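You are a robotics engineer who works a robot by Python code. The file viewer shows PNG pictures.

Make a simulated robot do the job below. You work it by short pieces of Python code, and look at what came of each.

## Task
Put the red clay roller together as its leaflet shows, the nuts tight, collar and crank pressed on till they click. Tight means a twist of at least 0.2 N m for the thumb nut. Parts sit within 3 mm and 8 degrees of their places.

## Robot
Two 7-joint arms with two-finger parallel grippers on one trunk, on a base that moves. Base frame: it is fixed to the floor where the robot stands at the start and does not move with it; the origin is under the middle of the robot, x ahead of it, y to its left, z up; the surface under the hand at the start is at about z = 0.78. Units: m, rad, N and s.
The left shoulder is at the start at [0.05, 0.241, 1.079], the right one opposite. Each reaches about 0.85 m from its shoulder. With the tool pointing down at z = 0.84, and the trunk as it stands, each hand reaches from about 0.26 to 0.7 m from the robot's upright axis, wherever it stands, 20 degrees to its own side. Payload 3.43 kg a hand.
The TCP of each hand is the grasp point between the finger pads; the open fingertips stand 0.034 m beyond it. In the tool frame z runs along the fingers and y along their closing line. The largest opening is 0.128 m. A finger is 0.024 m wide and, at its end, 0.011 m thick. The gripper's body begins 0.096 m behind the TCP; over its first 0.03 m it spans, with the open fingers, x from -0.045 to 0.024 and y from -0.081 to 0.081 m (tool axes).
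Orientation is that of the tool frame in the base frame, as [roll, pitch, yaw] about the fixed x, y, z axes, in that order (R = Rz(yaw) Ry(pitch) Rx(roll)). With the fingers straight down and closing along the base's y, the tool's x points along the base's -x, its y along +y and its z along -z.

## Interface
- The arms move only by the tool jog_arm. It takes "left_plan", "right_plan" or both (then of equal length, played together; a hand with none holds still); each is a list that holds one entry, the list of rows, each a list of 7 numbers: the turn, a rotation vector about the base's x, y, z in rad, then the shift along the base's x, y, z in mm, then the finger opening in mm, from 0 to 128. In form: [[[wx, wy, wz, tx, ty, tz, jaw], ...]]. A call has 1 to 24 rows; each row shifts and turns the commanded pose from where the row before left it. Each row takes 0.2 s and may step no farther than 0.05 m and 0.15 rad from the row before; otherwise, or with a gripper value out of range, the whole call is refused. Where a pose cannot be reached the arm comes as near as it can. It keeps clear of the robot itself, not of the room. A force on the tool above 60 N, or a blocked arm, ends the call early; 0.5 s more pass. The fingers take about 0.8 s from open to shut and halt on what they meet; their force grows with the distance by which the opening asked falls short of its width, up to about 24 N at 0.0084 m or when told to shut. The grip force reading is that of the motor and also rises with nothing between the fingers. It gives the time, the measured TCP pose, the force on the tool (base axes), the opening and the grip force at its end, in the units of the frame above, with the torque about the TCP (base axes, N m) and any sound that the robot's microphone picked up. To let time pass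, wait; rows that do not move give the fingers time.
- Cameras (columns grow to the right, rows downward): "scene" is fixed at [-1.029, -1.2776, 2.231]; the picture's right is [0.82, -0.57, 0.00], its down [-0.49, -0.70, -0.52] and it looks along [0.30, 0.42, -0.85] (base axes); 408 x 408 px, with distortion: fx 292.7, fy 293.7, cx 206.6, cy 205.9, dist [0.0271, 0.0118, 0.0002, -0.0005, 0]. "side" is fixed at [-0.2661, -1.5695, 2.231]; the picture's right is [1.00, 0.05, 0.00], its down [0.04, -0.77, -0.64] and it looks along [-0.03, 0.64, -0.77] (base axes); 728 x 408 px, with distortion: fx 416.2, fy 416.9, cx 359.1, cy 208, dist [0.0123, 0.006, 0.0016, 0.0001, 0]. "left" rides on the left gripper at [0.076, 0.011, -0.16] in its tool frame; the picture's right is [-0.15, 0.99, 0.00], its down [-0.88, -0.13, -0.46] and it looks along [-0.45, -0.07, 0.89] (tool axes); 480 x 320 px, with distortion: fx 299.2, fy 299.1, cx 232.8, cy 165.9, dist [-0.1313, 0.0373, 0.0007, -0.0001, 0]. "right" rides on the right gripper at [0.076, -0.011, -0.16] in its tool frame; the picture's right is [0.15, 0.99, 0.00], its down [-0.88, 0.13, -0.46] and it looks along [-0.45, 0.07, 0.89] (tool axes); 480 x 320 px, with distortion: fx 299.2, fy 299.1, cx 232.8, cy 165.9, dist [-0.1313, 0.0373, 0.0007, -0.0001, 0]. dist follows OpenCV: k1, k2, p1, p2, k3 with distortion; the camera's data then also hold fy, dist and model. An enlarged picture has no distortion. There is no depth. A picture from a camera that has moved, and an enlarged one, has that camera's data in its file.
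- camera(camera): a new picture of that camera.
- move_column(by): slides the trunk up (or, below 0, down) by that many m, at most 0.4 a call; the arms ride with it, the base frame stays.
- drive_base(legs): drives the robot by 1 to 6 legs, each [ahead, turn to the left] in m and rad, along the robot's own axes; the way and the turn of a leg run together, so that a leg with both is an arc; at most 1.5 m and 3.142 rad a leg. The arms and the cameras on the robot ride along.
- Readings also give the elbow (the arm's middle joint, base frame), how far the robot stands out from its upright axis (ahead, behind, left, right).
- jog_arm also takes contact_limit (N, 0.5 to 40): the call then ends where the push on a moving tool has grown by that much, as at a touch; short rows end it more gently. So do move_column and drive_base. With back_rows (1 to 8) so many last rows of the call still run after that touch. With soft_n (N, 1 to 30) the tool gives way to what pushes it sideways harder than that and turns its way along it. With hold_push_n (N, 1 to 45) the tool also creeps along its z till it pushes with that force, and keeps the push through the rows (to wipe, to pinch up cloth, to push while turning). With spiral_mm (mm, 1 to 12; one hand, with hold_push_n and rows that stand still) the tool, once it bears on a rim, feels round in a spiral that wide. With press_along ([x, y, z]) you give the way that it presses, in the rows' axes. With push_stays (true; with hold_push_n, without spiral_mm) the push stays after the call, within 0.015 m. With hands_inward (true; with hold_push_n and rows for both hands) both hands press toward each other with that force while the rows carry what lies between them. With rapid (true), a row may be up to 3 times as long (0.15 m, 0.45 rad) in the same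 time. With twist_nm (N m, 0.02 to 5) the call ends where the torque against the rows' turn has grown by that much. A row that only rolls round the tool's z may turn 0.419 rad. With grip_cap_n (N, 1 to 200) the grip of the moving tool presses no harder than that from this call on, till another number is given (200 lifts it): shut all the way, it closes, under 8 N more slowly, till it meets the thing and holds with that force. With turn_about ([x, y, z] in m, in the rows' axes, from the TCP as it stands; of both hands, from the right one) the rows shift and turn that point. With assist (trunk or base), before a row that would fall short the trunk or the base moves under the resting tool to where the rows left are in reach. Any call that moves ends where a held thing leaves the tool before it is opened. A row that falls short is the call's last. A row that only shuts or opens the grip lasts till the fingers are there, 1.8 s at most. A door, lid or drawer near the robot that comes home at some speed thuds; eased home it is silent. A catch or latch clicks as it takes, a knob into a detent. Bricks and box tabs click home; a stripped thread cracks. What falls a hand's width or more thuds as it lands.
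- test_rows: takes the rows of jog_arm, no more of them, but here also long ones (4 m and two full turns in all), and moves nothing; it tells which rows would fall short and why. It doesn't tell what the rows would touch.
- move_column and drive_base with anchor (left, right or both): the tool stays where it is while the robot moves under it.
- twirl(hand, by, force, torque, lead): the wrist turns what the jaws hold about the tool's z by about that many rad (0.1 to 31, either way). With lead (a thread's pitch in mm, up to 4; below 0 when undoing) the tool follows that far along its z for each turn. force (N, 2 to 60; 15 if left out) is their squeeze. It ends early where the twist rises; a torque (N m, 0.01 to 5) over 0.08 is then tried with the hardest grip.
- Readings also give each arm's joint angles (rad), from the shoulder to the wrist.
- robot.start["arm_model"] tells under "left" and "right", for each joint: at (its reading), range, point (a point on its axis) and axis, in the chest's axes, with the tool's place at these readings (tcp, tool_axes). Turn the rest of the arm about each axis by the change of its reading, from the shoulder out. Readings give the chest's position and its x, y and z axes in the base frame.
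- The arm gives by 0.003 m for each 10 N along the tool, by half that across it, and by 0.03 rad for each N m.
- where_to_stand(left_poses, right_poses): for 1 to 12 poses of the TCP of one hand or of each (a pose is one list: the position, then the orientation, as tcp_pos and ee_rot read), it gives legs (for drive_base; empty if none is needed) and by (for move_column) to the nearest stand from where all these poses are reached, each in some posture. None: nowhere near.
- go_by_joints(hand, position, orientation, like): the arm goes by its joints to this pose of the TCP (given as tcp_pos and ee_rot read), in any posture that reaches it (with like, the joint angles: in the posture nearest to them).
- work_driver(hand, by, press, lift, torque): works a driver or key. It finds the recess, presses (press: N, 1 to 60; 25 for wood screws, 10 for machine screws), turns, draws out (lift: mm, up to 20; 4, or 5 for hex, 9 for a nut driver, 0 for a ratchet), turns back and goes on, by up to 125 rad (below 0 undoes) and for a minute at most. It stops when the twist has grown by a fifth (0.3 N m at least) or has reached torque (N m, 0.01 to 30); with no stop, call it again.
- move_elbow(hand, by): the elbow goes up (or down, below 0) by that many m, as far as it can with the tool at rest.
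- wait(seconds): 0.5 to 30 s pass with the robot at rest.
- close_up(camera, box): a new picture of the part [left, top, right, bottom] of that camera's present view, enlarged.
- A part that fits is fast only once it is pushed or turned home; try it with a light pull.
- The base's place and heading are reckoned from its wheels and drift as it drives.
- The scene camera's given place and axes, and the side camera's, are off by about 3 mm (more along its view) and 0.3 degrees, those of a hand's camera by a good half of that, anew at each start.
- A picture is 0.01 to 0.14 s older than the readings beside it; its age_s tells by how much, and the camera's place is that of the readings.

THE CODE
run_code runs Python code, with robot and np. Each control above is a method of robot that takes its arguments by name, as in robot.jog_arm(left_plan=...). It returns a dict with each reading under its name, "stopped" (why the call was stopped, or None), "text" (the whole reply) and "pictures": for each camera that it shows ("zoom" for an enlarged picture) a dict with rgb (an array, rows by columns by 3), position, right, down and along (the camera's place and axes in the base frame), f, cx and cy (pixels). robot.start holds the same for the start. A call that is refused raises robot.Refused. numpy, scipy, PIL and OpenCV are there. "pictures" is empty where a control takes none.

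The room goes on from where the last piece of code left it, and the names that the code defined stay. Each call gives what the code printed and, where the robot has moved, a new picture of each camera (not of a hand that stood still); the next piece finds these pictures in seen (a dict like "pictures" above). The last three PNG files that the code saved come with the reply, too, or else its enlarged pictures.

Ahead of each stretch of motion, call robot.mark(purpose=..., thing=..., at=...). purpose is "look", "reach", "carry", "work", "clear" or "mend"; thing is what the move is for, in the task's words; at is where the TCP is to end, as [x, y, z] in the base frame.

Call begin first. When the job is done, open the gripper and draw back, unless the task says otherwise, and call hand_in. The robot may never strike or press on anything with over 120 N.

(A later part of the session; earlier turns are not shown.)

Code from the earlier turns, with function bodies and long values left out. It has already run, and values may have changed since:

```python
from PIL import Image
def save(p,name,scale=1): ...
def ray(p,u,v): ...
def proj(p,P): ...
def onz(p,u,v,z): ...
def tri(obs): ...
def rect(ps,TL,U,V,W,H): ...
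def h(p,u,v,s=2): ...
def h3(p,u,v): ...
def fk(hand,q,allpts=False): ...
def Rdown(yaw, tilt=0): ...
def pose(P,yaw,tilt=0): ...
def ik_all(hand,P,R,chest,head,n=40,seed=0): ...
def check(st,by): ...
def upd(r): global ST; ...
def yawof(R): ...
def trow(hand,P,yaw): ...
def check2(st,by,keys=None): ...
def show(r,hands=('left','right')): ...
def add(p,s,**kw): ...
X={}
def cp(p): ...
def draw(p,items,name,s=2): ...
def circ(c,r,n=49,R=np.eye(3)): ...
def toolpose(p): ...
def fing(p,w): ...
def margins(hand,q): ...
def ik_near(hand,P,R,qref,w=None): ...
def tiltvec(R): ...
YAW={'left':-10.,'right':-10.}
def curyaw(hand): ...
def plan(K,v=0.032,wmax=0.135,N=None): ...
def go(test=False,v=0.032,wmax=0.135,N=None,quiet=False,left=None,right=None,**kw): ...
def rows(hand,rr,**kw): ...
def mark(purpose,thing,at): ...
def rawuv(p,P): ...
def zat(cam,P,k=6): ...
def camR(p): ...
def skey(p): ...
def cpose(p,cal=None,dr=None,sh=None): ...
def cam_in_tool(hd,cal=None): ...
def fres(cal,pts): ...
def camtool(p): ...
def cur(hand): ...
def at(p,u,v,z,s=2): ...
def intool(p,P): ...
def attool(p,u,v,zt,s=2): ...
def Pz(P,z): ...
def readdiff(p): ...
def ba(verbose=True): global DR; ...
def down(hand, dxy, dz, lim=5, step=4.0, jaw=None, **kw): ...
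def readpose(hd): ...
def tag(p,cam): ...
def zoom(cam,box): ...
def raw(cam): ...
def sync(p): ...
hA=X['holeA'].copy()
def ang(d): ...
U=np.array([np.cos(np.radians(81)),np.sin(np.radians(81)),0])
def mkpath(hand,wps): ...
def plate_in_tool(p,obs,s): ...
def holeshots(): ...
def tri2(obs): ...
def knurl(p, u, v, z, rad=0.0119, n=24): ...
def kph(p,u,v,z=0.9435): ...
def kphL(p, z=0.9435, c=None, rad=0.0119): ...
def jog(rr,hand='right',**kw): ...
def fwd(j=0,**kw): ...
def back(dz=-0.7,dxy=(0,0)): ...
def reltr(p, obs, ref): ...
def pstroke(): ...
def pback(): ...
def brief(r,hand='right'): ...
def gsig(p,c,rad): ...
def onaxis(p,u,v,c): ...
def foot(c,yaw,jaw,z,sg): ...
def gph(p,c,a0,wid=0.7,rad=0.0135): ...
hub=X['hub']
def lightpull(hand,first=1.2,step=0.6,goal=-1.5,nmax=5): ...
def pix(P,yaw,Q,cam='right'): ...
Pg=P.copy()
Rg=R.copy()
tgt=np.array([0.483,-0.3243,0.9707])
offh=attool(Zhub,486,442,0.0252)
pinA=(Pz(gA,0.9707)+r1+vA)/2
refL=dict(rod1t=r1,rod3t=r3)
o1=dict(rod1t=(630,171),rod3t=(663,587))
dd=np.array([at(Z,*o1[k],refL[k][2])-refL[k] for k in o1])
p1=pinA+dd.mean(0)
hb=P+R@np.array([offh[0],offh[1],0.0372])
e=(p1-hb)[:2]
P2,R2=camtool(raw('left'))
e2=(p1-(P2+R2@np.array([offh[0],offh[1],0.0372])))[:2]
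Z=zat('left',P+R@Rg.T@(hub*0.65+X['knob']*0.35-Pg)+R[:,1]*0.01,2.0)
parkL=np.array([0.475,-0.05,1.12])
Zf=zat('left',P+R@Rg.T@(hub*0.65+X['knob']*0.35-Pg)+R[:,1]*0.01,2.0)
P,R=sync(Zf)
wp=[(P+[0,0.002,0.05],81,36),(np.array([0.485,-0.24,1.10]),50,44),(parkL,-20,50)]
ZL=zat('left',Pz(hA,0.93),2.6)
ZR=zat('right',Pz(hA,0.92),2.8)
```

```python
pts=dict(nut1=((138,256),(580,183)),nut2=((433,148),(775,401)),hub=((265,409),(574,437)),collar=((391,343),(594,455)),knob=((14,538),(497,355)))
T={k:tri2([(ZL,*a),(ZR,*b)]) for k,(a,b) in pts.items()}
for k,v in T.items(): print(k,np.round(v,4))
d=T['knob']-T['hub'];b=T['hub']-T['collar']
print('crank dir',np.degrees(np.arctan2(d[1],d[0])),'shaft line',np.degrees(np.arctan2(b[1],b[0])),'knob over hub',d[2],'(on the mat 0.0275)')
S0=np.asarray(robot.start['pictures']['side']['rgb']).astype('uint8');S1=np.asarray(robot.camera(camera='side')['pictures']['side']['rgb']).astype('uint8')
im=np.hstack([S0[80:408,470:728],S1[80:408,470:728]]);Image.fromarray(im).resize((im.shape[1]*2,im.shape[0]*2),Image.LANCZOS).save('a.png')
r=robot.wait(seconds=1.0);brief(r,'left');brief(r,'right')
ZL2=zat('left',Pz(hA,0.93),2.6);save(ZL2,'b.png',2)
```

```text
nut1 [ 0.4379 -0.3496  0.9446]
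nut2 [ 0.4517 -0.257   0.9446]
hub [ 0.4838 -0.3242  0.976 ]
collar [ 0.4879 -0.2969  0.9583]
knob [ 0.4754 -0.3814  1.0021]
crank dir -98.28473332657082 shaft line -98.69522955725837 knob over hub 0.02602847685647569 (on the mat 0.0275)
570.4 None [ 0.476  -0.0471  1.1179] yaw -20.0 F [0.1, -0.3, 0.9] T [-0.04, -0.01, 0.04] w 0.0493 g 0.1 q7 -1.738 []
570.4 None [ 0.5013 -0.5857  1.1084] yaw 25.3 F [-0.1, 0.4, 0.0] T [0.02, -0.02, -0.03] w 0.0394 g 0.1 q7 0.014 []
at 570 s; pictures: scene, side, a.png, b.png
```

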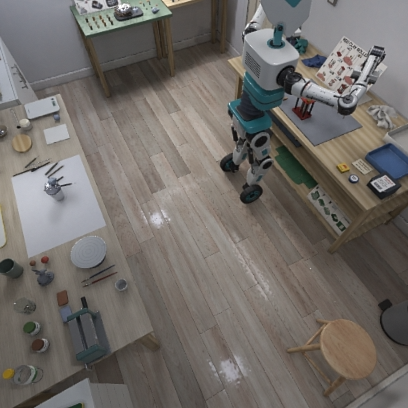

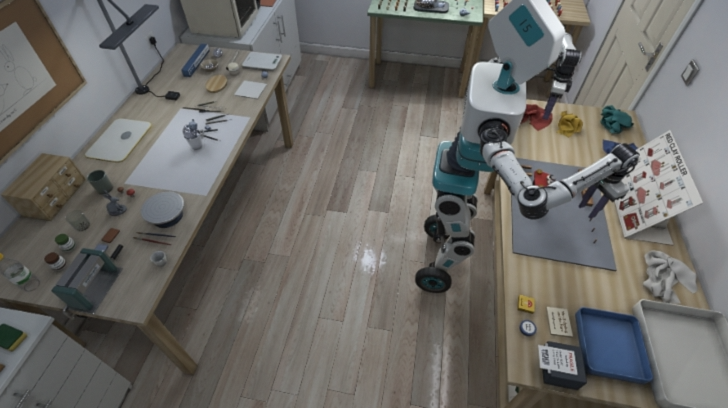

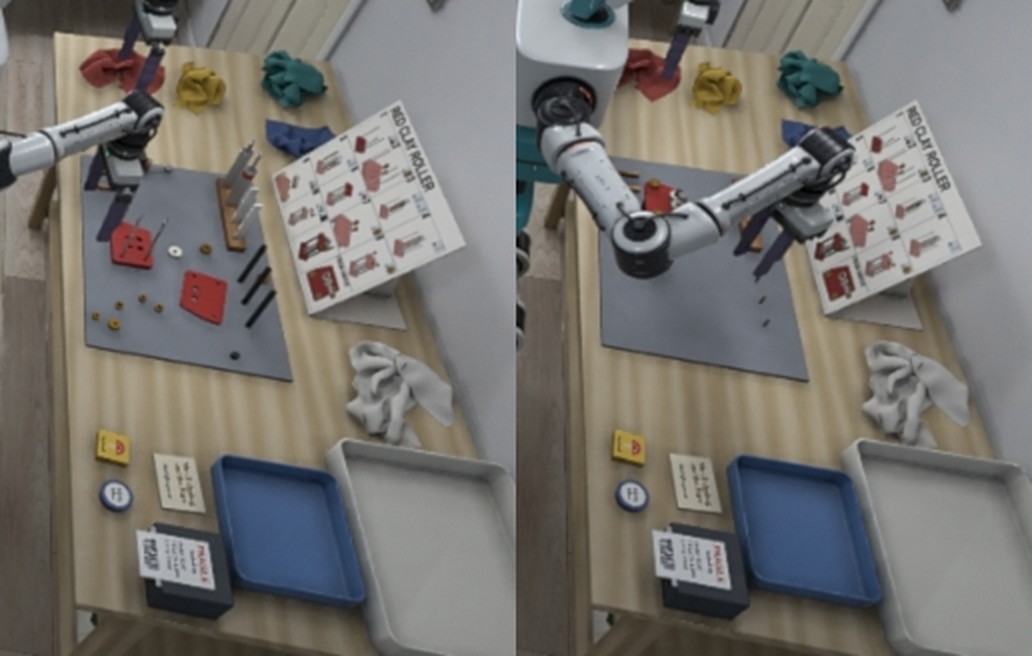

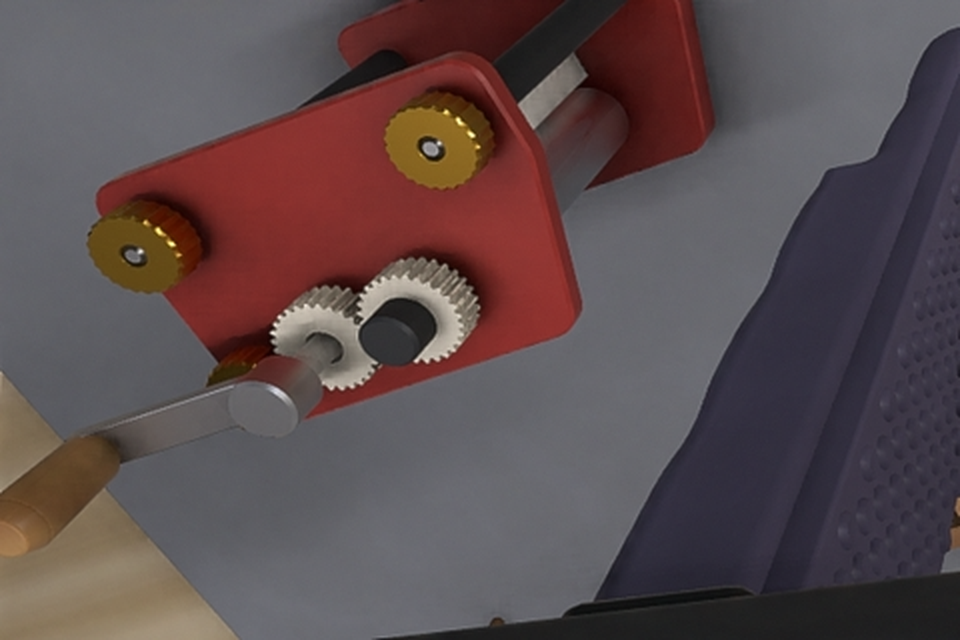

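Request:
hand_in()

```text
Handed in.
```

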